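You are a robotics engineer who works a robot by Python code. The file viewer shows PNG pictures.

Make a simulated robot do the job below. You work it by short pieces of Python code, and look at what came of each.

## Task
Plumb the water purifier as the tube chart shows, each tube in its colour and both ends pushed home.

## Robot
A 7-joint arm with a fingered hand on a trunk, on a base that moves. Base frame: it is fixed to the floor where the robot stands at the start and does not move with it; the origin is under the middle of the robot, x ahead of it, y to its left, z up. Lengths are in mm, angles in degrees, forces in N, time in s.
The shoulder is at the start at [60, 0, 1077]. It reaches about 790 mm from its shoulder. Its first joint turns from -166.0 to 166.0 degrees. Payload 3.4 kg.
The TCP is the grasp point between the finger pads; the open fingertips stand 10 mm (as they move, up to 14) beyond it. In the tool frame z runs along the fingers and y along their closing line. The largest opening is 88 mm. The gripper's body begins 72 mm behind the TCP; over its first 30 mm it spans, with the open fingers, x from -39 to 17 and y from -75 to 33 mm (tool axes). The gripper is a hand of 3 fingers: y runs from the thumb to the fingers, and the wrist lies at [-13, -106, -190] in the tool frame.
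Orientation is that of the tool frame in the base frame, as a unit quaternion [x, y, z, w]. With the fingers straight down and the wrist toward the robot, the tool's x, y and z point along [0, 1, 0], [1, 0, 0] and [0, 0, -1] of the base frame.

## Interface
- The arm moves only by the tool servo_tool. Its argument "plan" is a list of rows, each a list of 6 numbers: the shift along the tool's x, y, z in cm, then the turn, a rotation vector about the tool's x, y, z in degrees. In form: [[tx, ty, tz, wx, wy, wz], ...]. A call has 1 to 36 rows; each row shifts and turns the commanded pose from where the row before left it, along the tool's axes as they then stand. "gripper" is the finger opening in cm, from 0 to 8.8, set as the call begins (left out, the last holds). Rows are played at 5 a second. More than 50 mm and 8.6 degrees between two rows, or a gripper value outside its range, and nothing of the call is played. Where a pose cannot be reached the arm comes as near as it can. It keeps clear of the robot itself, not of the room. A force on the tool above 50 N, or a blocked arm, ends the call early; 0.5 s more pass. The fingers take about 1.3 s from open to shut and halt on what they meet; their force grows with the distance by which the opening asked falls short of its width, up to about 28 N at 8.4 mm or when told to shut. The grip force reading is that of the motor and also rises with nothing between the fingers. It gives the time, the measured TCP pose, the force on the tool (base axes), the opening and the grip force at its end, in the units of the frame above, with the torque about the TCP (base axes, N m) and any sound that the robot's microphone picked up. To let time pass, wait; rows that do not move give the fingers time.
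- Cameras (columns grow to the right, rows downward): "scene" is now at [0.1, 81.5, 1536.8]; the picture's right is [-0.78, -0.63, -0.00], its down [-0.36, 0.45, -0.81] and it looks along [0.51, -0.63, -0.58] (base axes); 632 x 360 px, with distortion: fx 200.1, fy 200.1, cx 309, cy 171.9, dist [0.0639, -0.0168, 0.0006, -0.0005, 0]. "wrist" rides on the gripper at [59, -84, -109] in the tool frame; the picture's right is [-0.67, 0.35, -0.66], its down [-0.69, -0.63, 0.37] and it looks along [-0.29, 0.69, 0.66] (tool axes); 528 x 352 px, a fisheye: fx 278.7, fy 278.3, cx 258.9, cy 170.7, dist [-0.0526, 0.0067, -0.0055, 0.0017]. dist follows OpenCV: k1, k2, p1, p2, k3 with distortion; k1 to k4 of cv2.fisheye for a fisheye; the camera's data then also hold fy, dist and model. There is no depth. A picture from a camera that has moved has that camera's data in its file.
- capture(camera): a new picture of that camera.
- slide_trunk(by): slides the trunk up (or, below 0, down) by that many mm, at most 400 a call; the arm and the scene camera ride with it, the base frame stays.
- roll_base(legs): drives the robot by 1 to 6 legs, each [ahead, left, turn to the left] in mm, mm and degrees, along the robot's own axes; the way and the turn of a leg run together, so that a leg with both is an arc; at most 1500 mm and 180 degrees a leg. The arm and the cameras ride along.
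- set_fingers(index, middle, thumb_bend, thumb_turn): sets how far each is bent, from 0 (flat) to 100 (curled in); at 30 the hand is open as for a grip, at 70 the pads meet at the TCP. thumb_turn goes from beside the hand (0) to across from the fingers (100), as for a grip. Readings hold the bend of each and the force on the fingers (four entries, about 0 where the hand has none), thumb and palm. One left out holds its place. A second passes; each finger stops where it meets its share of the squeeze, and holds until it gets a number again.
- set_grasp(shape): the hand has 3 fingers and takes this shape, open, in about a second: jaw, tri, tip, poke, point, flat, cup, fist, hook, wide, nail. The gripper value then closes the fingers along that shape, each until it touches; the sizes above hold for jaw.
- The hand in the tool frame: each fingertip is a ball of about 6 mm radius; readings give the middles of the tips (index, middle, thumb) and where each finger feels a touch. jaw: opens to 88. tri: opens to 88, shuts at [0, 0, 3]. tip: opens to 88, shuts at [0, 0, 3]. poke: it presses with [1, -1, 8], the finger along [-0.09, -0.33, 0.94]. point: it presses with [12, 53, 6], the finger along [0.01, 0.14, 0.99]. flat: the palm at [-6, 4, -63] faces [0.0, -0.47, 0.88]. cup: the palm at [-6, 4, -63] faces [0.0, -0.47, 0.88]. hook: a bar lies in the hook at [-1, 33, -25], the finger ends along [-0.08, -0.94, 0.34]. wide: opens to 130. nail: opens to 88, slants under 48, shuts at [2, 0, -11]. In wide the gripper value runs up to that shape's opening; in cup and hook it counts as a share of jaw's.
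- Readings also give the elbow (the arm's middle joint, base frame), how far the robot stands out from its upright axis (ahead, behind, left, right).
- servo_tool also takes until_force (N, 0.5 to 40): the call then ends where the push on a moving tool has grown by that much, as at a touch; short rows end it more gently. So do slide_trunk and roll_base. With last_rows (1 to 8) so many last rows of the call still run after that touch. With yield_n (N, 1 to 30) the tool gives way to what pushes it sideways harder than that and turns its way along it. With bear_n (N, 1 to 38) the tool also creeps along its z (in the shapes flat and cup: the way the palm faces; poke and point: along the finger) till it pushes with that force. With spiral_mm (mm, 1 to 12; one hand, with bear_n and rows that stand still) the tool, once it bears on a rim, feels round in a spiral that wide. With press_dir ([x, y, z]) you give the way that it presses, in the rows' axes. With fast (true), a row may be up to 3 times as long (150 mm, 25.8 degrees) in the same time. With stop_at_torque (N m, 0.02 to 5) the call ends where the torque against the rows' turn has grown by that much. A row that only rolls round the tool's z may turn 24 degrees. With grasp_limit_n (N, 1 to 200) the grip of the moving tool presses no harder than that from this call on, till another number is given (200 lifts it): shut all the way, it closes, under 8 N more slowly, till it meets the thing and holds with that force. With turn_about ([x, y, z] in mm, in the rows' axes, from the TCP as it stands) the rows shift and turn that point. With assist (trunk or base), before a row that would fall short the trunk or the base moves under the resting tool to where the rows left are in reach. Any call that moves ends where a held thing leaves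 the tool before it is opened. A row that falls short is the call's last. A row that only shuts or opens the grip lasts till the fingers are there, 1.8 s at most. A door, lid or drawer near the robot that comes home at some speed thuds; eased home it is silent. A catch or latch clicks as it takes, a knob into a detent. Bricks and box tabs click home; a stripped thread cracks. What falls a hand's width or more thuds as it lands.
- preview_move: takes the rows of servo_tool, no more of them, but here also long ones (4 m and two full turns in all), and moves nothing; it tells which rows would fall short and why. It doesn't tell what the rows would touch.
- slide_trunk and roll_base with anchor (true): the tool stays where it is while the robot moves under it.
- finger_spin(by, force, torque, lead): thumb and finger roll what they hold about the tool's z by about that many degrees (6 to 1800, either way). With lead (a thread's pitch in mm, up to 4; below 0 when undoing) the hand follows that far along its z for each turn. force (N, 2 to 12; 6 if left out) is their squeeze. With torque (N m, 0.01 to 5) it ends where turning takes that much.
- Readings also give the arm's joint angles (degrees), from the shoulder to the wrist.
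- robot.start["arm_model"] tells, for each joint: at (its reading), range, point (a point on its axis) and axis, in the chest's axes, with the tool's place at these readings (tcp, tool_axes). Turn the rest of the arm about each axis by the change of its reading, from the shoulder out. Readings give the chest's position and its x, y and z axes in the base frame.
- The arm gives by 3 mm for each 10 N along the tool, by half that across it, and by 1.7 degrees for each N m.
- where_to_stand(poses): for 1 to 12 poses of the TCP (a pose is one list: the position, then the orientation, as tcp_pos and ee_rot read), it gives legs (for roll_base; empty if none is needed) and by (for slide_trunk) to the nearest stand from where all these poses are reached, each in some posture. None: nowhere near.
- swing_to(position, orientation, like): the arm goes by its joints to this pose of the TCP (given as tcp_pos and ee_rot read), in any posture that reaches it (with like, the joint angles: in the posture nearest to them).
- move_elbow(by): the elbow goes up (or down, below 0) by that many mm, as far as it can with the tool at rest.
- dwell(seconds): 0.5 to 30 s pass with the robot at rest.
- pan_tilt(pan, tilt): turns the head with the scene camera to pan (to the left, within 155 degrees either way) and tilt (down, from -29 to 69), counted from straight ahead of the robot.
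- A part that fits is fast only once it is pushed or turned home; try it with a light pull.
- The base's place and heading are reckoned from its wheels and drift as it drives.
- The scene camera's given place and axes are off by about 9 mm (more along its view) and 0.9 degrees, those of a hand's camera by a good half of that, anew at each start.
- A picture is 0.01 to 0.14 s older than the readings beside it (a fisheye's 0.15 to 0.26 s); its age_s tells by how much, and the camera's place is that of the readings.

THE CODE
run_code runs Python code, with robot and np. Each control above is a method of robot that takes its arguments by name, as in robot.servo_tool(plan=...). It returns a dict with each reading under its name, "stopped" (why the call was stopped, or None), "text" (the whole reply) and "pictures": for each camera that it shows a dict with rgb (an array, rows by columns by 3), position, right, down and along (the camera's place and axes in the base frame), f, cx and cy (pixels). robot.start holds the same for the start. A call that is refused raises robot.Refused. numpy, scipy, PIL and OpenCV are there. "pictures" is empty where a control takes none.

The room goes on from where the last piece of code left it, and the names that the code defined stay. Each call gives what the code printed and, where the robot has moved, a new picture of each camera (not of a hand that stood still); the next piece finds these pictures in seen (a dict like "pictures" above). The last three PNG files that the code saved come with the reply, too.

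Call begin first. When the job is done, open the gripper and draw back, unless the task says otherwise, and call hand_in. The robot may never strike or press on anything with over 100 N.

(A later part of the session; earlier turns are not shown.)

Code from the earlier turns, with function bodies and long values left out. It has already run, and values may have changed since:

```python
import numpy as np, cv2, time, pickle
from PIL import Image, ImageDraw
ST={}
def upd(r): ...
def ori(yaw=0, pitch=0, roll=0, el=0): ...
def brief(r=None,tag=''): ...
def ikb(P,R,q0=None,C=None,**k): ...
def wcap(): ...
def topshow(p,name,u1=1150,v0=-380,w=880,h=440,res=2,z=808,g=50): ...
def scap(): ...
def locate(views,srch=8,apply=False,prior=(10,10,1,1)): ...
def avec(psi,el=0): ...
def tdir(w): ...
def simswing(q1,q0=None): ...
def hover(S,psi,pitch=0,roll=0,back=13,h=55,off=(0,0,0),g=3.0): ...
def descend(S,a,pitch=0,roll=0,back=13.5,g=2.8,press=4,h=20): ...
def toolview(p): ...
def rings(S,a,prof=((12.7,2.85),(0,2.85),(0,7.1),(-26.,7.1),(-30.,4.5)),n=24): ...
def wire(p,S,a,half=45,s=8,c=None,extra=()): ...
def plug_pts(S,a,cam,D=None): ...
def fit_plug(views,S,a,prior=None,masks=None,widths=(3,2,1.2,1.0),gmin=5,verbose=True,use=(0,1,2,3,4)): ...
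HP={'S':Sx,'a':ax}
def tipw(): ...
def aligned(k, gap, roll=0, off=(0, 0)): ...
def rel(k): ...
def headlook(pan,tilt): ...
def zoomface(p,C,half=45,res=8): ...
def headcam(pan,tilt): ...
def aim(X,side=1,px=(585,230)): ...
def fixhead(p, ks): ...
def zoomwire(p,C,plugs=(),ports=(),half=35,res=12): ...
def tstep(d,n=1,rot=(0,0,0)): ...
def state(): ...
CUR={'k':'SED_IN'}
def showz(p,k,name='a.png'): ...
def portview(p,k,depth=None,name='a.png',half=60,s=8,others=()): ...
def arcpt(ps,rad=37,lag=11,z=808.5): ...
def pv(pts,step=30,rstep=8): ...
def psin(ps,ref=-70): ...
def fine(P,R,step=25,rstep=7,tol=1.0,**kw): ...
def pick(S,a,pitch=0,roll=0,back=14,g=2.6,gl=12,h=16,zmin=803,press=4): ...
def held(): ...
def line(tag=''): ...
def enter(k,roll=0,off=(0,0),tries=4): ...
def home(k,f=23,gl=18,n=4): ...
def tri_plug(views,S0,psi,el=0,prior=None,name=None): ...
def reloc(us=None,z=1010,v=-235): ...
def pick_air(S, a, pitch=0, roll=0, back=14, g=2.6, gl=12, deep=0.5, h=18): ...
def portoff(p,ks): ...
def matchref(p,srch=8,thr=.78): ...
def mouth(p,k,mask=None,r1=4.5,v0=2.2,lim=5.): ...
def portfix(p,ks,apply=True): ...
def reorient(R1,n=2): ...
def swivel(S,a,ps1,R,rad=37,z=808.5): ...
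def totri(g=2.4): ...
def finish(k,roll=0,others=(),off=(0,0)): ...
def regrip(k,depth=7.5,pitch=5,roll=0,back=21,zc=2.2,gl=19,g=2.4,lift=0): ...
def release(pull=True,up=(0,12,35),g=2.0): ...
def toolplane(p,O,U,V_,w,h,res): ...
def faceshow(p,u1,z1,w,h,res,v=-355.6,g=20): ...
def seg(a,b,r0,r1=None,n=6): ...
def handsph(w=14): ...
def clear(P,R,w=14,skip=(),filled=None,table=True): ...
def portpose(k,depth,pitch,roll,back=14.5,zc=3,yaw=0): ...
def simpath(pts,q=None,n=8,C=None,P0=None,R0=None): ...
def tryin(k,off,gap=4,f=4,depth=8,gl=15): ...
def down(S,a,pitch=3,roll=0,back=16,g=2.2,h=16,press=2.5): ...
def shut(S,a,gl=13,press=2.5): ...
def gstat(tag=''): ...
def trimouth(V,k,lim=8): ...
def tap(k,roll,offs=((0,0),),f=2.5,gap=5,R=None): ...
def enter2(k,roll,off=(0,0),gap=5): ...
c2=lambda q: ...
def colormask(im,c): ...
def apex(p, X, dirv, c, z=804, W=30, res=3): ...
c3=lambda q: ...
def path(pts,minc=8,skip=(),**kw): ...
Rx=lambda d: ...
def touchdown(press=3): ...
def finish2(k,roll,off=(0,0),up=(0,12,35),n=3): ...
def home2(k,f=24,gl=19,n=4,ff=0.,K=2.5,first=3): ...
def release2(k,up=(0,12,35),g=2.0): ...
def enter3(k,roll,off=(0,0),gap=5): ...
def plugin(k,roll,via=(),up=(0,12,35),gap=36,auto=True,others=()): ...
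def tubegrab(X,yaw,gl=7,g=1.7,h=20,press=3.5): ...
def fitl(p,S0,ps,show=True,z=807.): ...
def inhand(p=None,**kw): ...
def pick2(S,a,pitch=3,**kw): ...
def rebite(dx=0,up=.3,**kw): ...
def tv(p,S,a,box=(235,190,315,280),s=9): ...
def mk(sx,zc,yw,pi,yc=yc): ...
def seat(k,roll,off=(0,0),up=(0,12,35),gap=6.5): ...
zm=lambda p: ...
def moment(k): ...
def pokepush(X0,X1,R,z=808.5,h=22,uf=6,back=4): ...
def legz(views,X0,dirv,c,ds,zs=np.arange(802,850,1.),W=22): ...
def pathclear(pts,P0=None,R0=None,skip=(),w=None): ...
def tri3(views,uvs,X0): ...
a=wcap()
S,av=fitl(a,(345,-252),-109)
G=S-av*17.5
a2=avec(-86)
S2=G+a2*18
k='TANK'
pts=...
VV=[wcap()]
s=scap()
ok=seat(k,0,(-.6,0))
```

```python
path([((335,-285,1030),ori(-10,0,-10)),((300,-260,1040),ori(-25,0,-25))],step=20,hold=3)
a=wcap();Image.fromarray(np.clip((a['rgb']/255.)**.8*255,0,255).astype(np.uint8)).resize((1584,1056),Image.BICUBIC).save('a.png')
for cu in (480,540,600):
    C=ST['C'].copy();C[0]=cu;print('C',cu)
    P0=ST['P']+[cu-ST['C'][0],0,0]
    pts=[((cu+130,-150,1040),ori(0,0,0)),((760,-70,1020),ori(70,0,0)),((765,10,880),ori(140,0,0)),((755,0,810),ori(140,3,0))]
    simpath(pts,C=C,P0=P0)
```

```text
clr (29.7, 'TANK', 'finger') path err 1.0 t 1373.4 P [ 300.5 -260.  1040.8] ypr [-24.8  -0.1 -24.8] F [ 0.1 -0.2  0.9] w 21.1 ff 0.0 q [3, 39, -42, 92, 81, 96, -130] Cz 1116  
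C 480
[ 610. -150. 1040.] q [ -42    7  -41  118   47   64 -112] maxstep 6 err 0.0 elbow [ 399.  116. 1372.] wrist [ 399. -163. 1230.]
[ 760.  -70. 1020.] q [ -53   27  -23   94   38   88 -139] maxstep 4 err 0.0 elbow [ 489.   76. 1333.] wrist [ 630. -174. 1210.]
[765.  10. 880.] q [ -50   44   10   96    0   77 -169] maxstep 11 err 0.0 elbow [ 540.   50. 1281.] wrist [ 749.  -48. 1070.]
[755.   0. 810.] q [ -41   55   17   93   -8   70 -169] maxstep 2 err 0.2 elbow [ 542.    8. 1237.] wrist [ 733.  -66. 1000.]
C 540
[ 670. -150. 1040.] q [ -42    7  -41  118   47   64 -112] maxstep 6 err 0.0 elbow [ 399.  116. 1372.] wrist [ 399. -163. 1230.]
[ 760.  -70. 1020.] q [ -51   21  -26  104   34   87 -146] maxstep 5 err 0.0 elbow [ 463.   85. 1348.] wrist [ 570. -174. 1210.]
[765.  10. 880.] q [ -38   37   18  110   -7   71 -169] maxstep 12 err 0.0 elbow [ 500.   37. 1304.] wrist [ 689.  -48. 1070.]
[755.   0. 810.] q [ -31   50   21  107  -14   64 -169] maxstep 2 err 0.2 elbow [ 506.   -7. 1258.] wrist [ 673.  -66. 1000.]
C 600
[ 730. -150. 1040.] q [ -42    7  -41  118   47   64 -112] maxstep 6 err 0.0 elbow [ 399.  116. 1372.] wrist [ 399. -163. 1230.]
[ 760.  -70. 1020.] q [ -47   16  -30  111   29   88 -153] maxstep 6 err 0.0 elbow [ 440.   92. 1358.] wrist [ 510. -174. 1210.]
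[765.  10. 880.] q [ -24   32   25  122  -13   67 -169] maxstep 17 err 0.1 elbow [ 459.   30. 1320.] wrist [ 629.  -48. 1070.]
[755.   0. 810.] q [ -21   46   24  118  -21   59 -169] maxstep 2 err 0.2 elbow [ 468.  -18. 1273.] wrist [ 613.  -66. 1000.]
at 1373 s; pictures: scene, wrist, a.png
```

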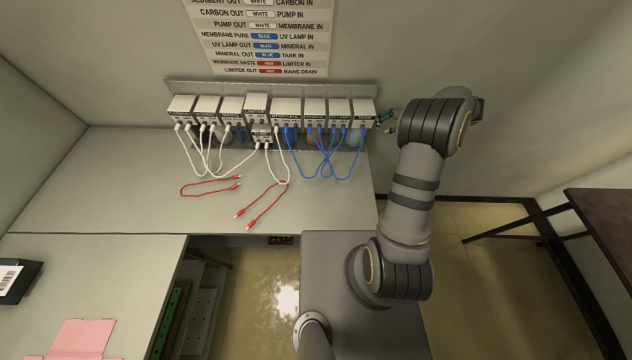

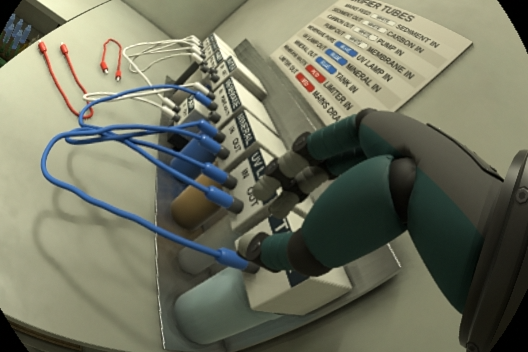

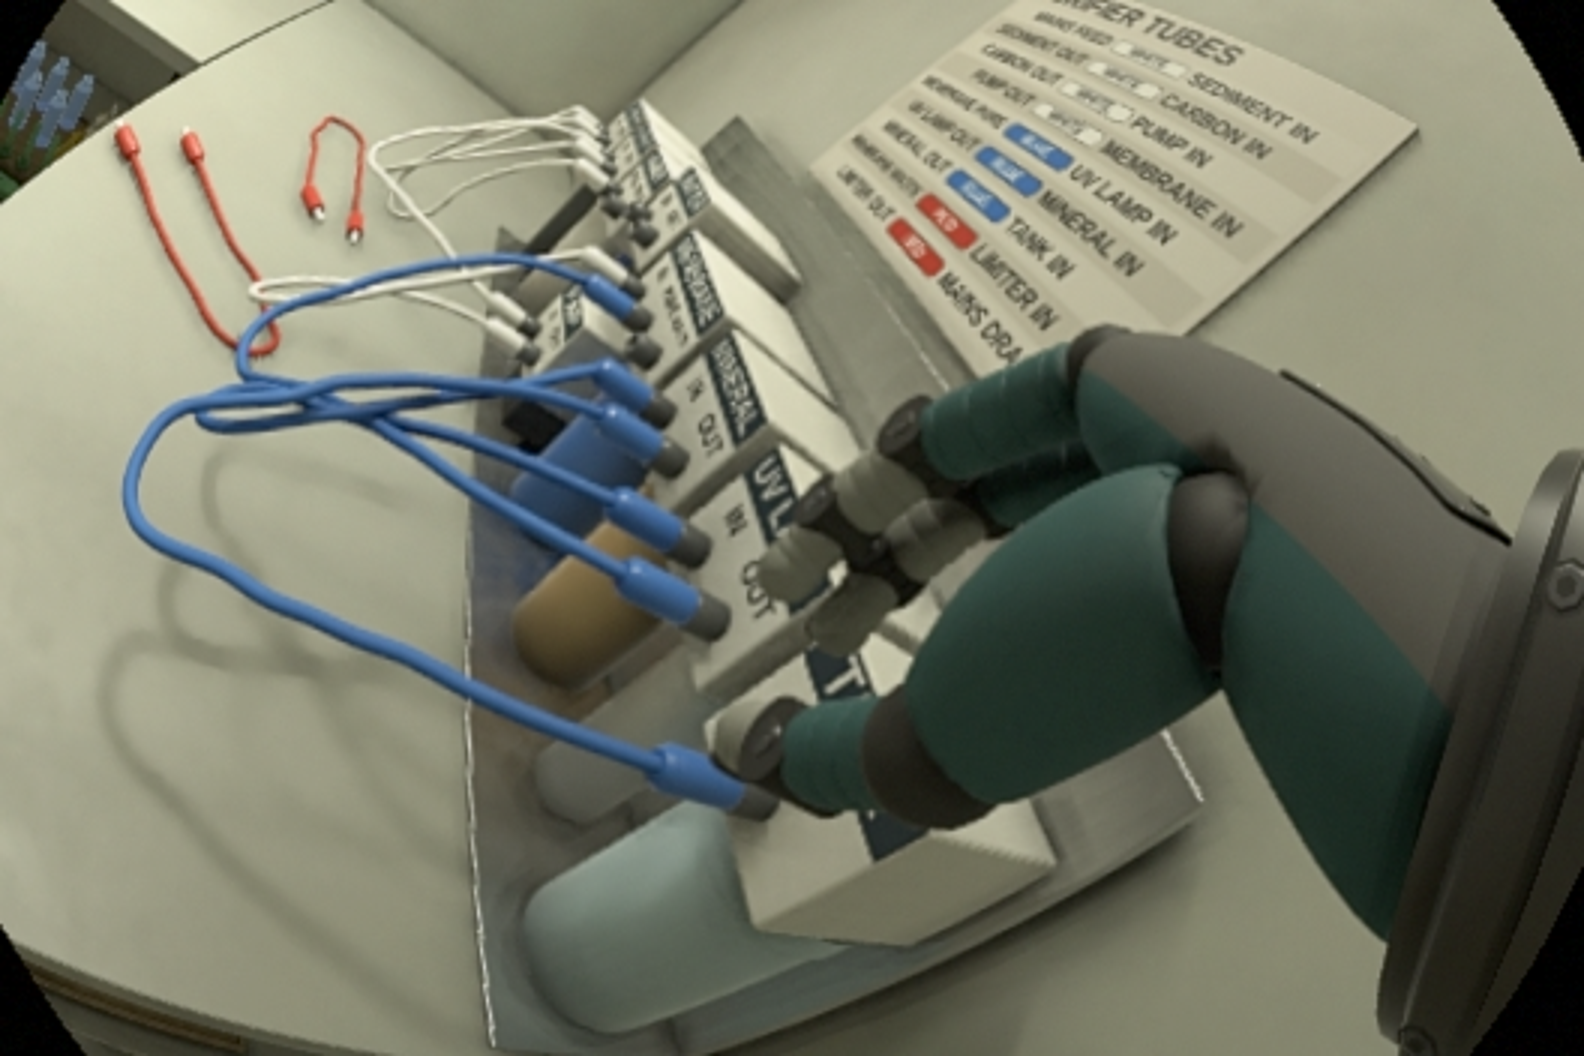

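```python
path([((420,-220,1060),ori(-35,0,-15))],step=25,hold=1)
r=upd(robot.roll_base(legs=[[0,180,0]]));brief(r)
L=reloc([((620,-235,1045),(-45,0,-20)),((720,-235,1050),(-40,0,-20))])
pts=[((720,-150,1050),ori(10,0,0)),((760,-60,1010),ori(70,0,0)),((780,30,870),ori(122,0,0))]
if pv(pts+[((755,0,810),ori(125,3,0))]):path(pts,step=25,hold=3)
a=wcap();topshow(a,'b.png',u1=880,v0=-200,w=300,h=260,res=3.5,z=807,g=20)
```

```text
clr (82.4, 'TANK', 'finger') path err 2.1 t 1375.2 P [ 417.9 -220.3 1060.3] ypr [-35.1  -0.4 -15. ] F [ 0.5 -0.  -0.1] w 21.1 ff 0.0 q [-25, 8, -44, 121, 70, 59, -113] Cz 1116  
 t 1377.0 P [ 596.2 -214.9 1060.3] ypr [-35.   -0.2 -15.1] F [ 0.1 -0.9 -0.4] w 21.1 ff 0.0 q [-25, 8, -44, 120, 70, 59, -113] Cz 1115  
locate [124, 83] z [-3.64 -0.25  0.32  0.41] sd [0.65 0.4  0.18 0.08] at tcp [-0.25  0.24  0.32] med 0.2
C [ 549.8   237.92 1115.32]
every row is in reach
clr (99,) path err 1.3 t 1386.2 P [780.4  29.7 868.8] ypr [122.   -0.4   0. ] F [-0.4 -0.7  0. ] w 21.1 ff 0.1 q [-54, 37, -4, 112, 15, 68, -171] Cz 1115
at 1386 s; pictures: scene, wrist, b.png
```

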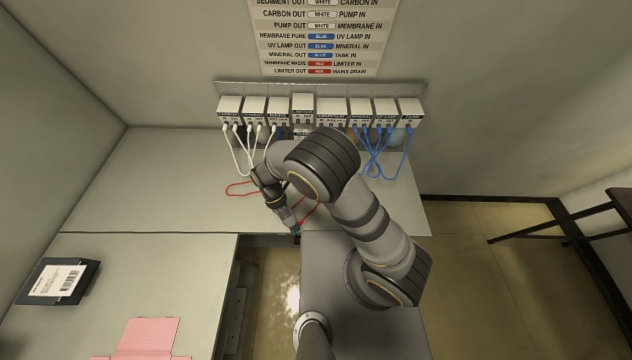

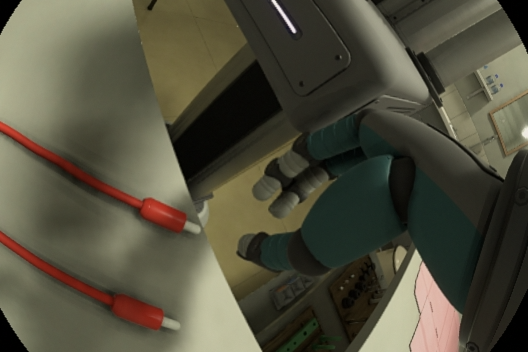

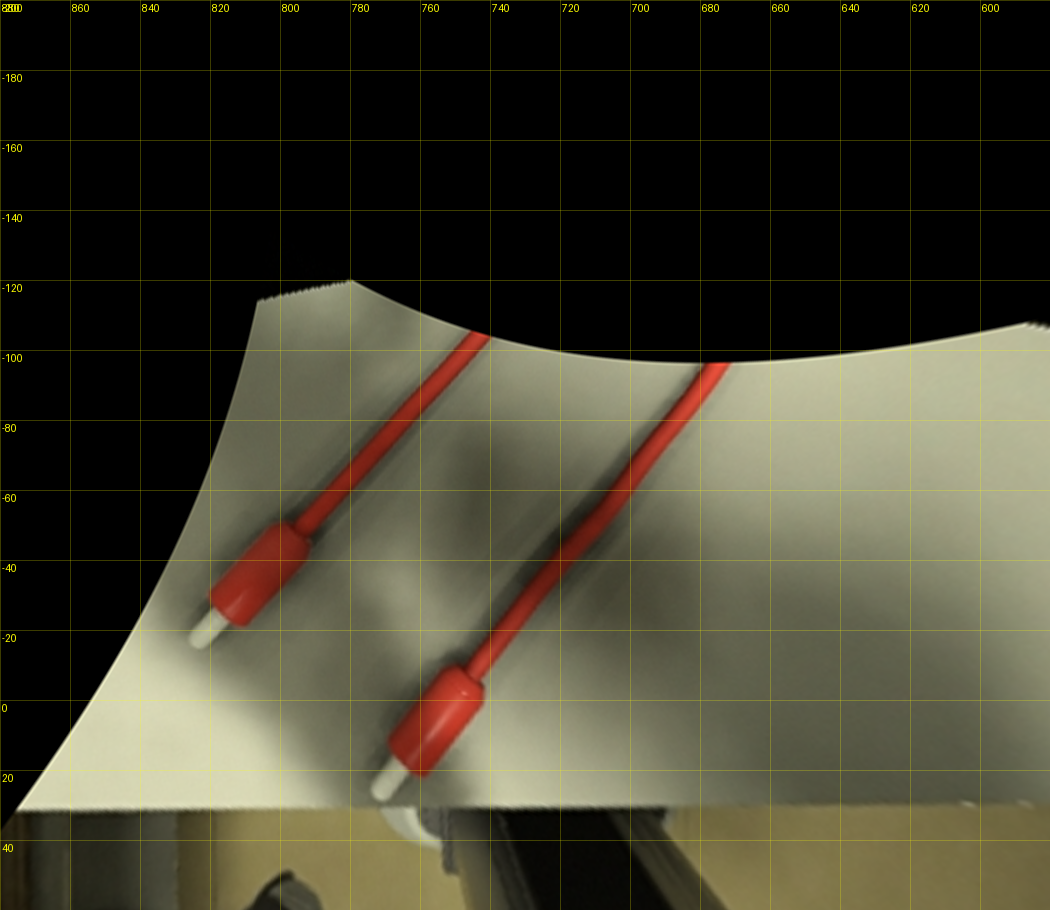

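```python
S,av=fitl(a,(764,16),143)
G=S-av*18;a2=avec(127);S2=G+a2*18
if np.linalg.norm(S[:2]-[764,16])<3 and pv([(G+[0,0,20],ori(127,3,0)),(G+[0,0,3],ori(127,3,0))]):
    ok=pick2(S2,a2,pitch=3,back=18,g=2.6);print(ok)
    Image.fromarray(tv(toolview(ST['wrist']),HP['S'],HP['a'])).save('a.png')
```

```text
fit S [763.84  16.1  807.03] a [0.615, 0.788, 0.001] psi,el [142.    0.1] n [[20, 10, 6, 3, 0]] rms 0.58
every row is in reach
touch z 810.3 [-0.4 -0.4  3.8] [2.7, 0.1, 0.0, 0.1, 1.5, 0.1] [[11.5, 18.5, 9.4], None, [3.2, -23.0, 10.0]]
plug in tool [-18.3  -2.6   4.1]
shut t 1393.0 P [750.4   4.3 810.7] ypr [127.    2.7  -0.3] F [-1.8  1.6  2.6] w 9.8 ff 9.5 q [-23, 50, 23, 110, -11, 61, -163] Cz 1115  
 w 9.8 tips [[8.3, 8.6, 4.0], [-8.9, 13.6, 3.4], [-0.3, -15.5, 2.7]] dz [np.float64(1.6), None, np.float64(4.2)] ff [2.1, 0.2] 3.5
pred [-16.3  -1.9   3.8]
inhand S [-18.9  -1.9  -0.4] zc 2.3 yaw -0.0 pitch -8.0 grid [  2.5  -8.  -19. ] sc 4.39 w 9.2 touch z [3.1, 2.8, 2.5]
   blend yaw 3.0 pitch -4.0 S [-18.9  -0.9   1. ]
 w 9.2 tips [[6.2, 8.8, 2.7], [-8.3, 11.0, 3.5], [0.0, -13.8, 3.5]] dz [np.float64(0.4), np.float64(-0.7), np.float64(-1.0)] ff [6.7, 6.0] 12.5
True
at 1394 s; pictures: scene, wrist, f.png, h.png, a.png
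```

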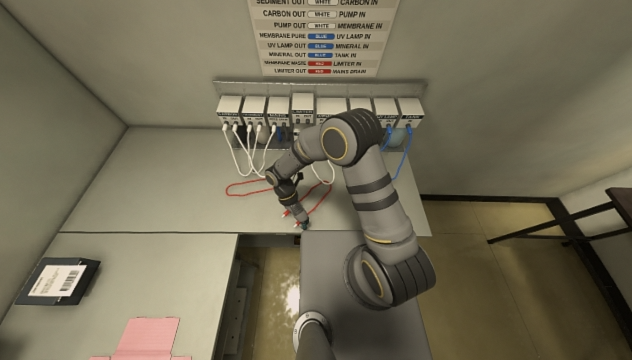

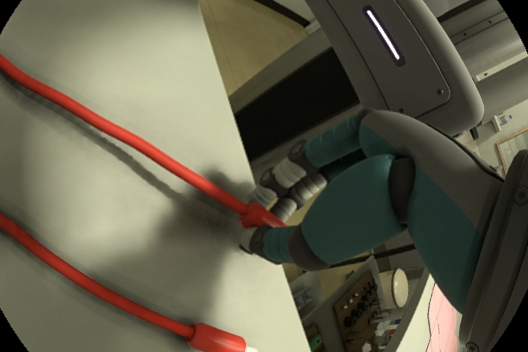

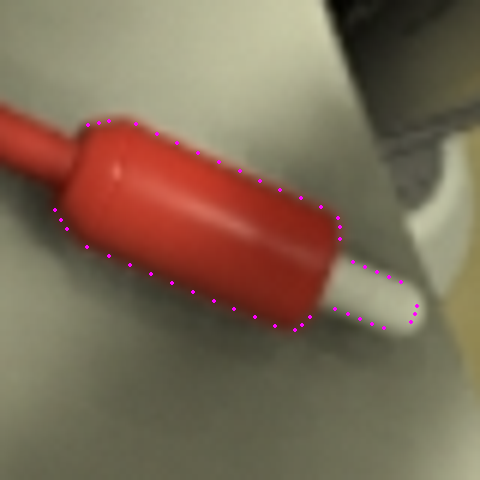

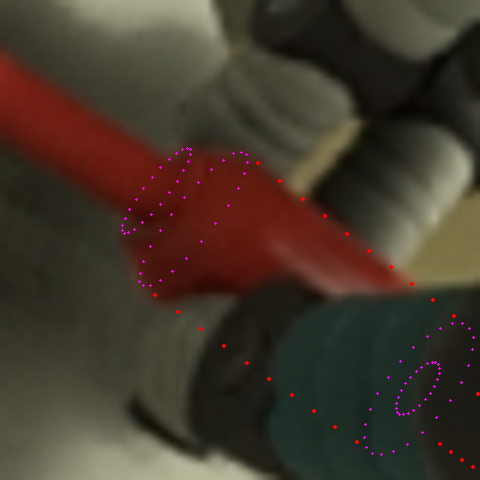

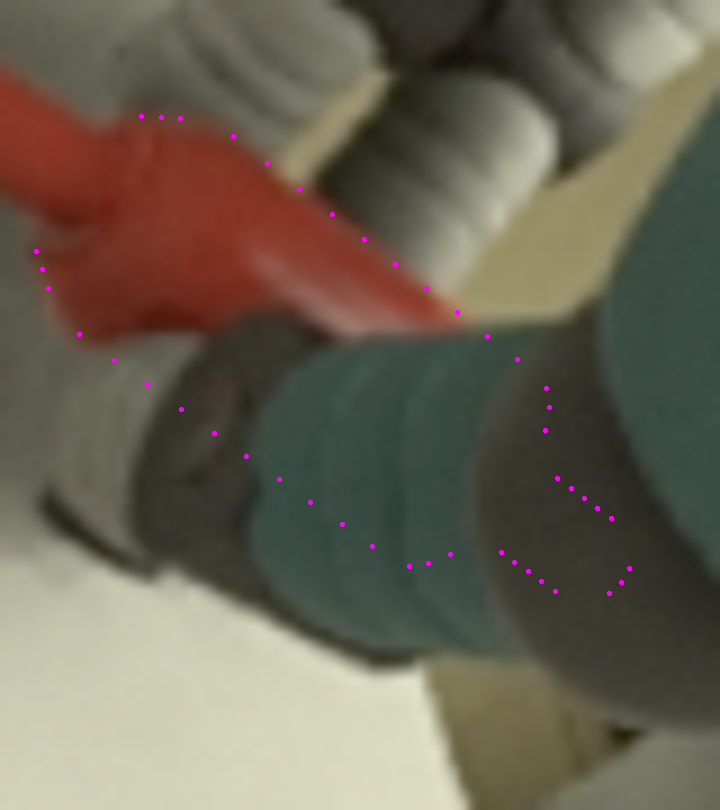

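```python
pts=[((810,-5,850),ori(115,3,0)),((880,-15,900),ori(105,12,0)),((865,-45,990),ori(95,25,0)),((850,-80,1065),ori(70,33,0)),((830,-110,1075),ori(20,33,0)),((800,-120,1075),ori(-30,33,0)),((790,-120,1060),ori(-75,30,0)),((775,-125,920),ori(-75,12,0)),((765,-130,835),ori(-75,2,0))]
simpath(pts)
if pv(pts):
    path(pts[:4],step=14,hold=2);gstat()
s=scap();Image.fromarray(s['rgb'][80:300,160:460]).resize((1200,880),Image.BICUBIC).save('b.png')
```

```text
[810.  -5. 850.] q [ -24   48   26  101   -3   68 -154] maxstep 1 err 0.1 elbow [ 660.  -10. 1265.] wrist [ 857. -100. 1040.]
[880. -15. 900.] q [ -22   47   31   92    7   71 -152] maxstep 1 err 0.2 elbow [ 654.  -10. 1270.] wrist [ 881. -124. 1088.]
[865. -45. 990.] q [  -5   33   38  100   21   73 -160] maxstep 2 err 0.2 elbow [ 593.   15. 1319.] wrist [ 806. -156. 1167.]
[ 850.  -80. 1065.] q [   9   14   40  110   42   68 -160] maxstep 3 err 0.2 elbow [ 562.   84. 1361.] wrist [ 727. -148. 1231.]
[ 830. -110. 1075.] q [  13  -11   40  130   69   41 -139] maxstep 4 err 0.0 elbow [ 579.  196. 1376.] wrist [ 699.  -59. 1241.]
[ 800. -120. 1075.] q [ 32 -42  66 134  60  25 -72] maxstep 11 err 0.1 elbow [ 662.  302. 1318.] wrist [ 755.   13. 1241.]
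[ 790. -120. 1060.] q [ 54 -77  75 117  49  56 -12] maxstep 9 err 0.0 elbow [ 772.  304. 1182.] wrist [ 844.    4. 1231.]
[ 775. -125.  920.] q [ 59 -64  99 133  83  28 -30] maxstep 7 err 0.1 elbow [ 770.  274. 1225.] wrist [ 774.  -16. 1108.]
[ 765. -130.  835.] q [ 71 -73 114 134 131  35 -63] maxstep 7 err 0.1 elbow [ 800.  234. 1178.] wrist [ 732.  -29. 1025.]
every row is in reach
clr (np.float64(84.8), 'table', 'body') path err 1.2 t 1399.9 P [ 848.8  -79.7 1065. ] ypr [69.8 33.3 -0.1] F [-0.4  0.4 -0.8] w 9.2 ff 12.6 q [10, 15, 40, 110, 42, 68, -160] Cz 1117  
 w 9.2 tips [[6.2, 8.8, 2.7], [-8.2, 9.7, 3.2], [0.0, -13.8, 3.5]] dz [np.float64(0.7), np.float64(0.2), np.float64(-0.7)] ff [6.9, 5.8] 12.6
at 1400 s; pictures: scene, wrist, b.png
```

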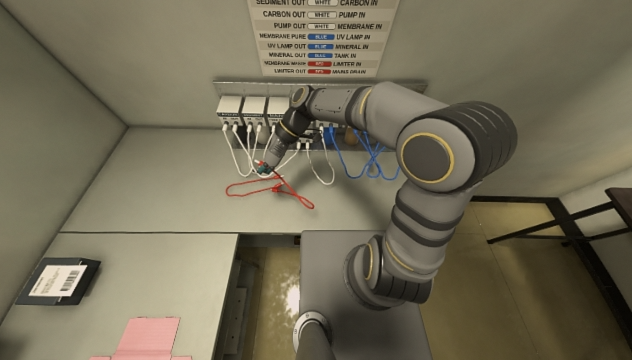

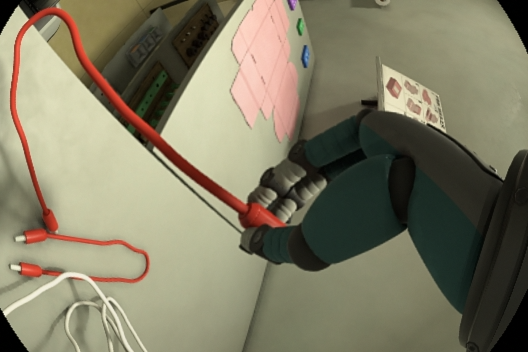

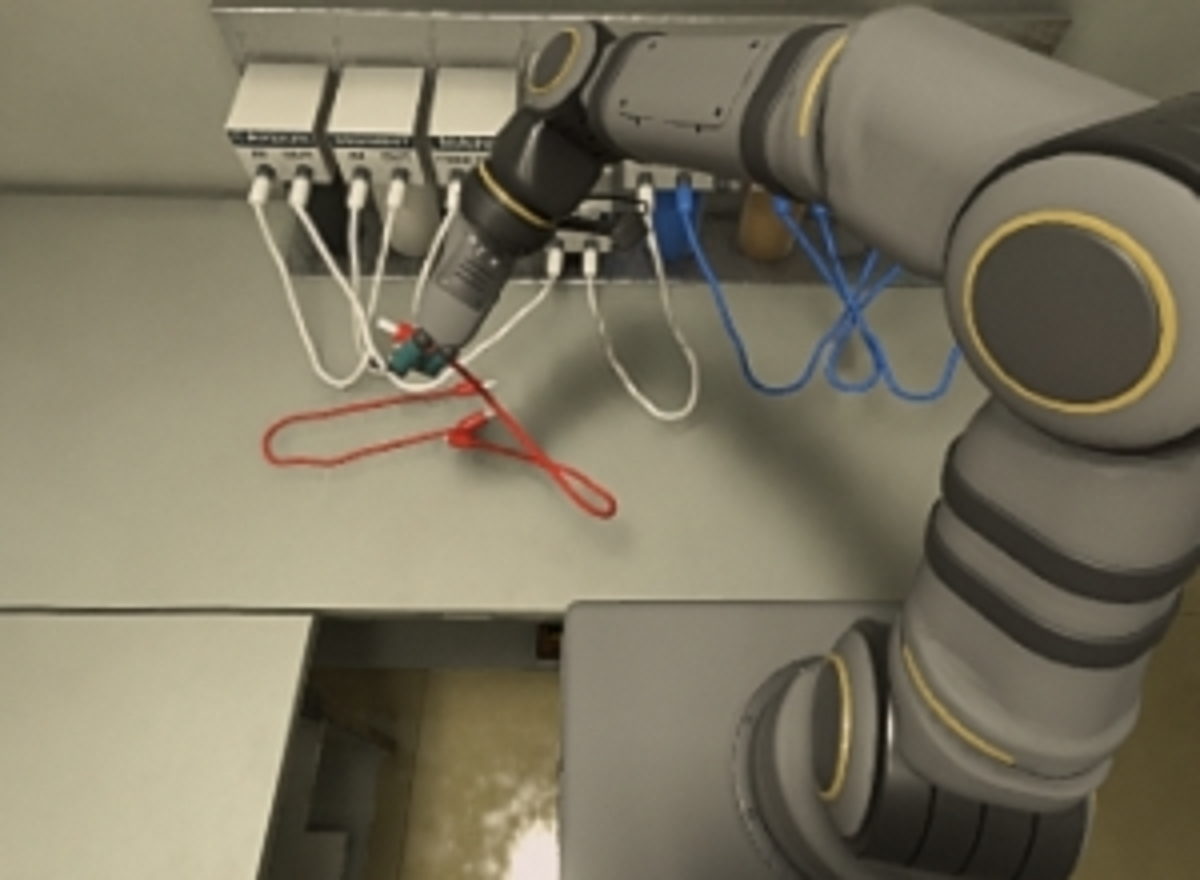

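```python
r=upd(robot.move_elbow(by=40));brief(r);print(r['text'][:200])
pts2=[((800,-100,1085),ori(20,25,0)),((770,-120,1085),ori(-30,20,0)),((760,-125,1070),ori(-75,15,0)),((765,-125,920),ori(-75,8,0)),((765,-130,835),ori(-75,2,0))]
simpath(pts2)
for q0 in ([-40,10,-15,110,50,60,-150],[-55,15,-35,110,55,60,-150]):
    q,e=ikb(ST['P'],ST['R'],np.array(q0,float));print(q.round(),e);simpath(pts2,q=q)
```

```text
t 1403.7 P [ 848.7  -79.6 1064.7] ypr [69.8 33.3 -0.1] F [-0.4 -0.4 -0.2] w 9.1 ff 13.2 q [10, 15, 40, 110, 42, 68, -160] Cz 1117  
time: 1403.7
tcp_pos: [836.0, -194.6, 1065.1]
ee_rot: [0.246, 0.926, -0.073, 0.277]
force: [-0.5, -0.3, -0.2]
wrist_torque: [0.02, -0.01, 0.0]
gripper_width: 9.1
finger_force: 13.2
shape: tri
bend: [6
[ 800. -100. 1085.] q [  16  -13   38  128   60   52 -130] maxstep 6 err 0.0 elbow [ 582.  203. 1377.] wrist [ 677.  -72. 1262.]
[ 770. -120. 1085.] q [ 29 -32  53 134  56  34 -75] maxstep 9 err 0.0 elbow [ 632.  272. 1349.] wrist [ 705.  -21. 1268.]
[ 760. -125. 1070.] q [ 50 -60  70 127  51  47 -18] maxstep 7 err 0.0 elbow [ 739.  298. 1258.] wrist [ 768.  -13. 1257.]
[ 765. -125.  920.] q [ 66 -43 106 137  82  12 -40] maxstep 8 err 0.1 elbow [ 732.  226. 1303.] wrist [ 751.  -19. 1110.]
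[ 765. -130.  835.] q [ 75 -66 118 134 135  30 -73] maxstep 14 err 0.1 elbow [ 796.  215. 1209.] wrist [ 732.  -29. 1025.]
[ -38.   11.  -13.  111.   53.   75. -167.] 0.0005175653137513696
[ 800. -100. 1085.] q [ -38  -10  -12  128   49   44 -122] maxstep 8 err 0.0 elbow [ 539.  183. 1379.] wrist [ 677.  -72. 1262.]
[ 770. -120. 1085.] q [-12 -19  21 134  16  23 -43] maxstep 12 err 0.1 elbow [ 553.  230. 1374.] wrist [ 705.  -21. 1268.]
[ 760. -125. 1070.] q [ 34 -29  69 127   0  34  22] maxstep 11 err 0.0 elbow [ 642.  256. 1351.] wrist [ 768.  -13. 1257.]
[ 765. -125.  920.] q [ 73 -30 114 137   6   2  30] maxstep 7 err 0.0 elbow [ 700.  192. 1334.] wrist [ 751.  -19. 1110.]
[ 765. -130.  835.] q [102 -40 143 134   4 -17  35] maxstep 4 err 0.0 elbow [ 735.  121. 1299.] wrist [ 732.  -29. 1025.]
[ -54.   13.  -30.  111.   56.   77. -169.] 0.0022774656577180686
[ 800. -100. 1085.] q [ -55  -12  -28  128   45   42 -119] maxstep 8 err 0.0 elbow [ 525.  176. 1378.] wrist [ 677.  -72. 1262.]
[ 770. -120. 1085.] q [-23 -18  12 134   7  22 -36] maxstep 13 err 0.1 elbow [ 540.  222. 1376.] wrist [ 705.  -21. 1268.]
[ 760. -125. 1070.] q [ 23 -19  62 127 -21  36  39] maxstep 11 err 0.0 elbow [ 606.  229. 1369.] wrist [ 768.  -13. 1257.]
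[ 765. -125.  920.] q [ 75 -29 116 137 -26   3  60] maxstep 9 err 0.1 elbow [ 696.  187. 1338.] wrist [ 751.  -19. 1110.]
[ 765. -130.  835.] q [ 91 -47 132 134 -19 -19  66] maxstep 3 err 0.0 elbow [ 761.  154. 1276.] wrist [ 732.  -29. 1025.]
at 1404 s; pictures: scene, wrist
```

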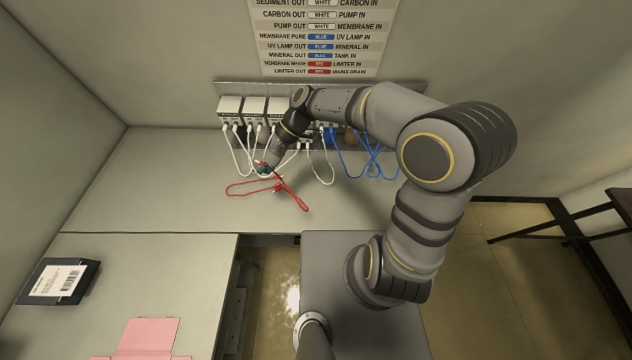

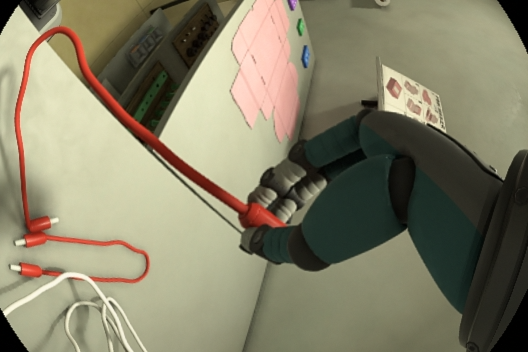

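```python
pts2=[((810,-130,1105),ori(35,25,0)),((780,-200,1120),ori(0,20,0)),((800,-235,1100),ori(-8,12,0))]
pts3=[((840,-240,1040),ori(-15,3,0))]
simpath(pts2+pts3+[aligned('LIM_IN',36,0),aligned('LIM_IN',-16,0)])
if pv(pts2+pts3):
    path(pts2,step=12,hold=2);gstat()
s=scap();Image.fromarray(s['rgb'][80:300,160:460]).resize((1200,880),Image.BICUBIC).save('b.png')
```

```text
[ 810. -130. 1105.] q [  15    1   36  113   48   61 -133] maxstep 4 err 0.0 elbow [ 565.  139. 1377.] wrist [ 684. -134. 1282.]
[ 780. -200. 1120.] q [ 15   2  35 108  39  45 -98] maxstep 6 err 0.0 elbow [ 564.  136. 1377.] wrist [ 674. -147. 1303.]
[ 800. -235. 1100.] q [  8  16  33  97  25  44 -77] maxstep 3 err 0.2 elbow [ 560.   77. 1360.] wrist [ 699. -193. 1288.]
[ 840. -240. 1040.] q [  0  27  29  92  21  38 -64] maxstep 2 err 0.2 elbow [ 575.   31. 1335.] wrist [ 737. -215. 1230.]
[ 775. -272.  982.] q [  8  44  30  79  20  54 -82] maxstep 3 err 0.0 elbow [ 548.  -27. 1283.] wrist [ 668. -293. 1171.]
[ 775. -324.  982.] q [  3  56  27  56  16  64 -79] maxstep 3 err 0.0 elbow [ 565.  -57. 1237.] wrist [ 668. -345. 1171.]
every row is in reach
clr (99,) path err 1.2 t 1411.4 P [ 800.8 -235.9 1100.2] ypr [-7.8 12.  -0.3] F [-0.7 -0.  -0.6] w 9.1 ff 13.5 q [7, 16, 31, 95, 26, 44, -78] Cz 1117  
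 w 9.1 tips [[6.6, 8.6, 3.5], [-8.2, 9.7, 3.2], [0.0, -13.8, 3.5]] dz [np.float64(-1.1), np.float64(-0.7), np.float64(-0.7)] ff [6.9, 5.5] 12.5
at 1412 s; pictures: scene, wrist, b.png
```

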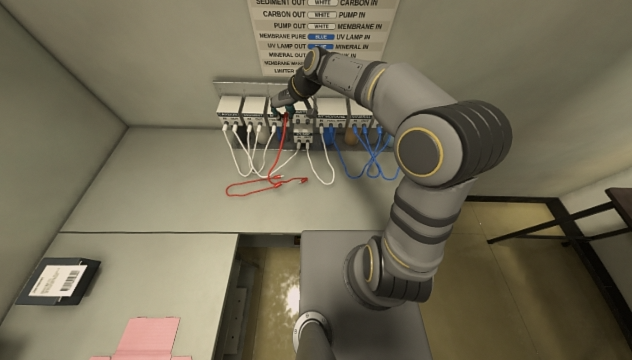

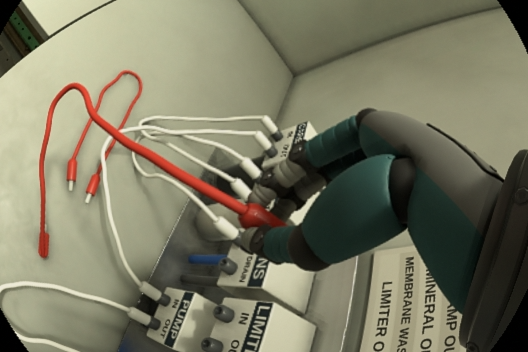

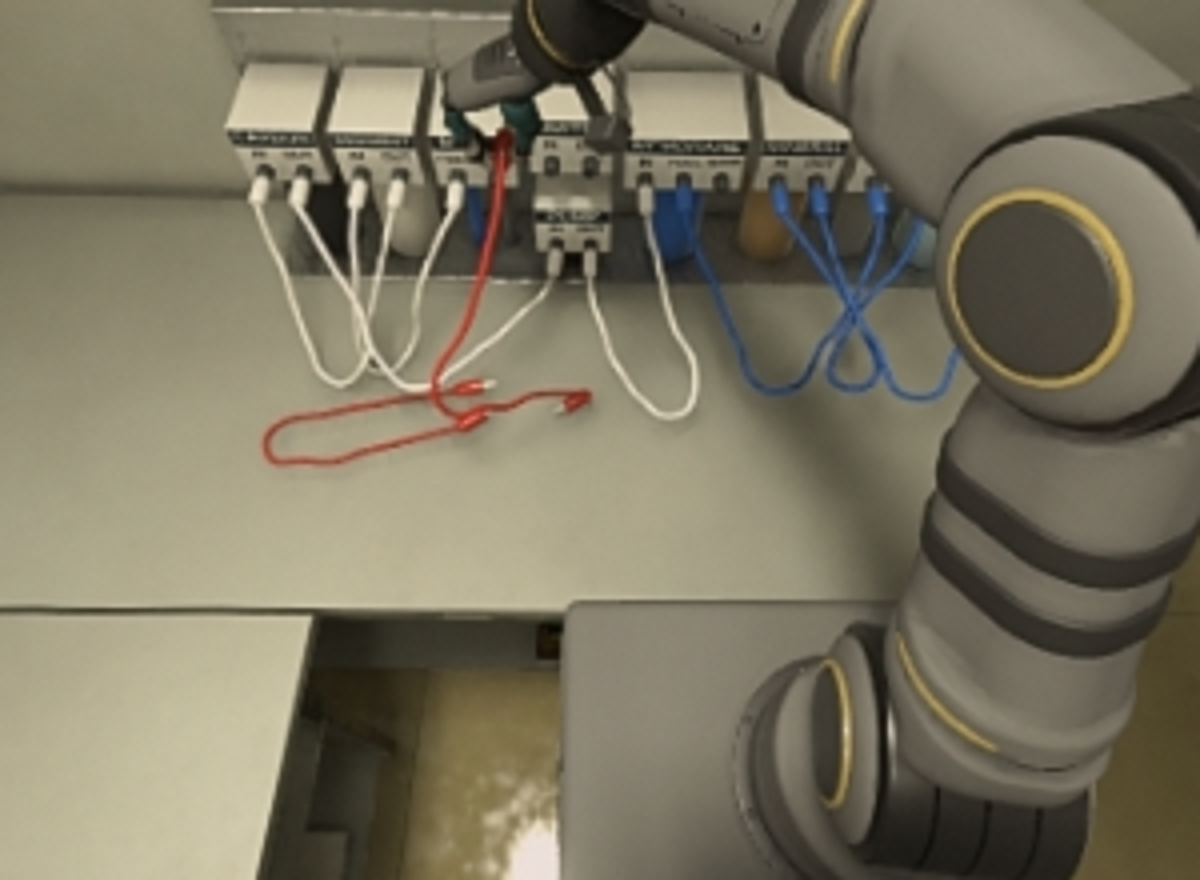

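```python
path([((820,-225,1135),ori(-8,15,0)),((870,-215,1125),ori(-10,15,0)),((895,-205,1090),ori(-12,12,0))],step=10,hold=3);gstat()
s=scap();Image.fromarray(s['rgb'][80:300,160:460]).resize((1200,880),Image.BICUBIC).save('b.png')
wcap();inhand()
```

```text
clr (99,) path err 0.2 t 1415.4 P [ 895.2 -205.  1089.8] ypr [-11.9  12.    0.3] F [ 0.4  1.  -1.1] w 9.1 ff 13.1 q [-10, 20, 30, 92, 10, 35, -52] Cz 1117  
 w 9.1 tips [[6.6, 8.6, 3.5], [-8.2, 9.7, 3.2], [-0.9, -13.3, 2.5]] dz [np.float64(-0.6), np.float64(-0.6), np.float64(0.1)] ff [6.9, 5.5] 12.5
inhand S [-18.   -2.1  -2. ] zc 2.4 yaw 0.0 pitch -13.7 grid [  2.5 -14.  -19. ] sc 5.29 w 9.1 touch z [2.9, 2.6, 2.6]
   blend yaw 3.0 pitch -9.7 S [-18.   -1.1  -0.6]
at 1416 s; pictures: scene, wrist, b.png, h.png
```

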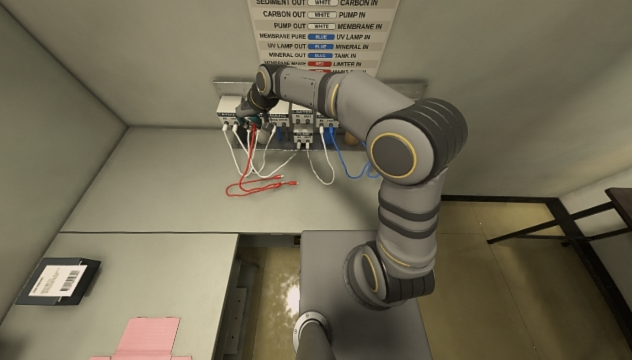

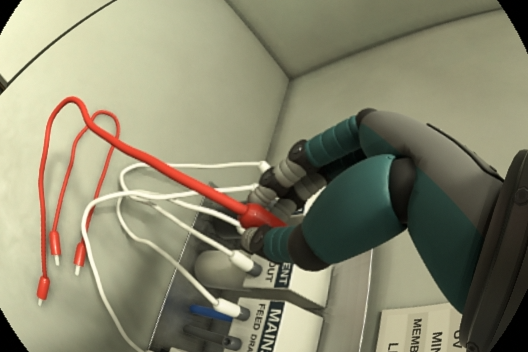

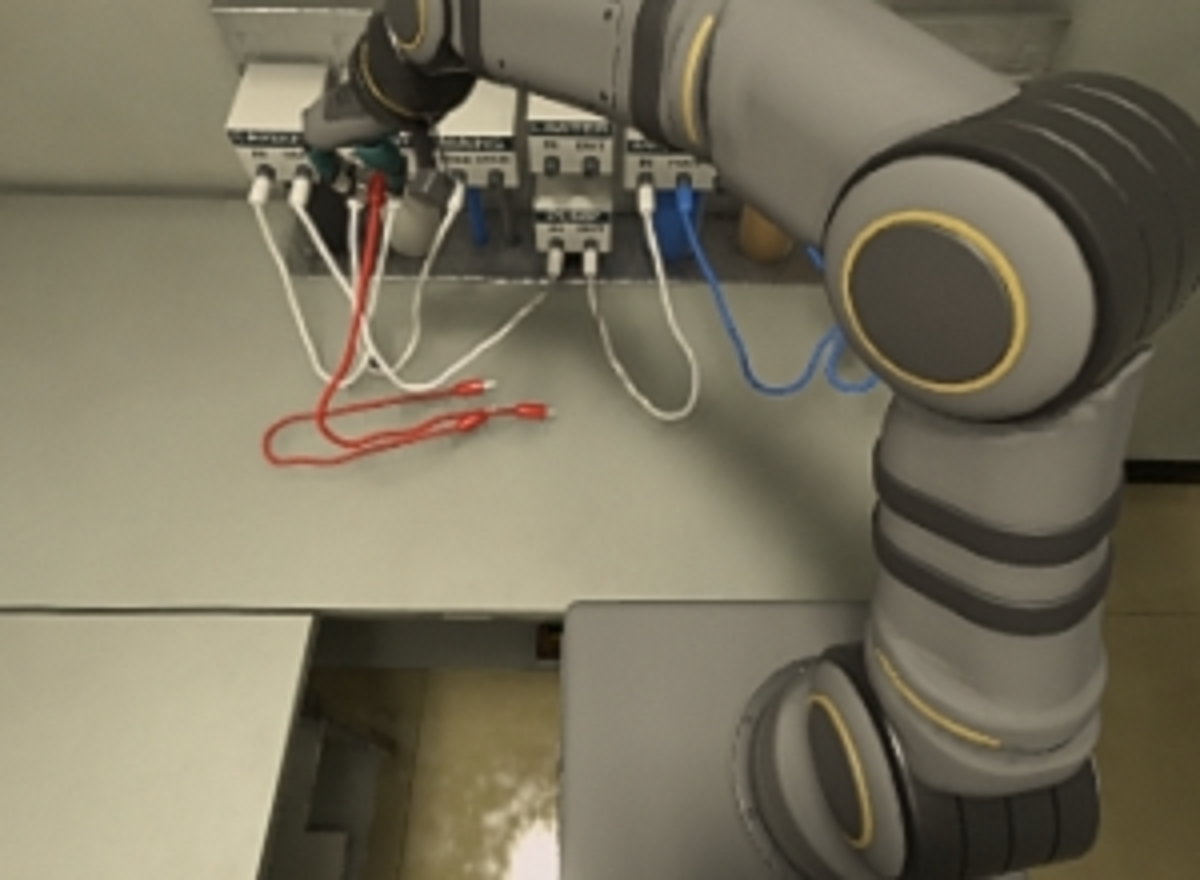

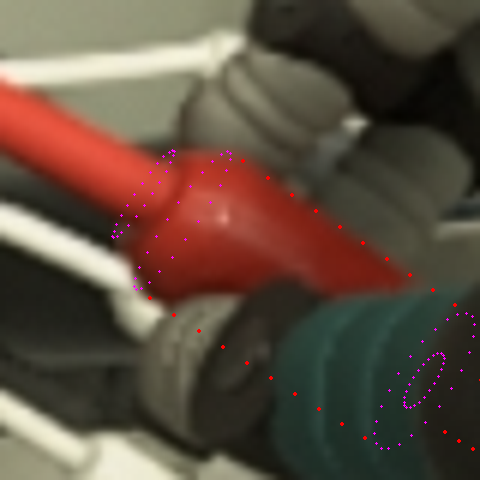

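```python
k='LIM_IN';CUR['k']=k
path([((870,-205,1030),ori(-20,3,0)),((820,-225,1005),ori(-15,-3,0)),((785,-262,1002),ori(-4,-7,0))],step=10,hold=3);gstat()
VV=[wcap()];inhand();portfix(VV[-1],[k,'LIM_OUT'],apply=False);TT=[(ST['r']['fingertips'],ST['r']['touch'])]
for P,R in (((793,-278,995),ori(-4,-7,0)),aligned(k,36,0)):
    path([(P,R)],step=10,hold=3);VV.append(wcap());inhand();portfix(VV[-1],[k,'LIM_OUT'],apply=False);TT.append((ST['r']['fingertips'],ST['r']['touch']))
print(TT)
Image.fromarray(np.hstack([portview(v,k,None,name=None,half=70,s=4,others=('LIM_OUT',)) for v in VV])).save('a.png')
locate(VV,6,apply=False,prior=(5,5,1.5,.5))
s=scap();Image.fromarray(s['rgb'][80:300,160:460]).resize((1200,880),Image.BICUBIC).save('b.png')
```

```text
clr (65.3, 'LIM_IN', 'finger') path err 2.2 t 1421.7 P [ 785.7 -260.7 1000.3] ypr [-4.1 -7.2  0.1] F [ 0.2  0.  -0.3] w 8.5 ff 12.7 q [8, 44, 33, 77, 18, 57, -75] Cz 1117  
 w 8.5 tips [[6.6, 8.6, 3.5], [-7.0, 10.7, 2.5], [0.4, -13.6, 3.9]] dz [np.float64(-0.6), np.float64(-0.5), np.float64(-1.2)] ff [7.5, 5.5] 13.0
inhand S [-18.1  -2.   -2.1] zc 2.0 yaw 0.2 pitch -12.7 grid [  1.75 -12.   -19.  ] sc 6.23 w 8.5 touch z [2.9, 2.0, 2.7]
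   blend yaw 3.2 pitch -8.7 S [-18.1  -1.   -0.8]
portfix [('LIM_IN', 0.46, [0.5, -0.5])] -> [ 0.2  0.4 -0. ]
clr (51.0, 'LIM_IN', 'finger') path err 0.8 t 1423.0 P [ 792.4 -278.1  995.4] ypr [-3.8 -6.8 -0.3] F [-0.   0.1  0. ] w 8.6 ff 13.6 q [6, 48, 32, 71, 16, 59, -75] Cz 1117  
inhand S [-18.   -1.2  -2.6] zc 3.0 yaw -0.0 pitch -17.5 grid [  3.25 -18.   -19.  ] sc 6.11 w 8.6 touch z [2.8, 3.4, 3.0]
   blend yaw 3.0 pitch -13.5 S [-18.   -0.2  -1.3]
portfix [('LIM_IN', 1.0, [0.2, -3.0])] -> [-1.1  2.4 -0.2]
clr (49.2, 'head714', 'palm') path err 1.9 t 1425.0 P [ 776.2 -272.7  983.7] ypr [-3.4 -8.7 -0.1] F [-0.7 -0.8  0.3] w 8.8 ff 12.7 q [8, 49, 32, 72, 17, 60, -77] Cz 1117  
inhand S [-17.9  -0.9  -2.9] zc 3.1 yaw 0.1 pitch -18.6 grid [  3.25 -18.   -19.  ] sc 6.14 w 8.8 touch z [2.7, 3.3, 2.9]
   blend yaw 3.1 pitch -14.6 S [-17.9   0.   -1.6]
portfix [('LIM_IN', 0.62, [-0.3, -2.0]), ('LIM_OUT', 0.69, [-0.5, -2.0])] -> [-1.3  1.7 -0.2]
[([[6.6, 8.6, 3.5], [-7.0, 10.7, 2.5], [0.4, -13.6, 3.9]], [[6.9, 6.0, 2.9], [-7.8, 6.7, 2.0], [-0.4, -9.3, 2.7]]), ([[6.6, 8.6, 3.5], [-7.5, 11.2, 2.8], [-0.8, -12.2, 1.8]], [[5.5, 4.6, 2.8], [-6.7, 7.4, 3.4], [-0.8, -9.5, 3.0]]), ([[6.6, 8.6, 3.5], [-7.5, 11.2, 2.8], [-0.3, -11.8, 1.6]], [[7.2, 6.4, 2.7], [-6.7, 6.6, 3.3], [-0.7, -7.9, 2.9]])]
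locate [14, 14, 18] z [ 3.88  0.34  0.37 -0.37] sd [1.96 0.79 0.31 0.19] at tcp [ 0.62 -1.18  0.37] med 0.36
at 1427 s; pictures: scene, wrist, h.png, a.png, b.png
```

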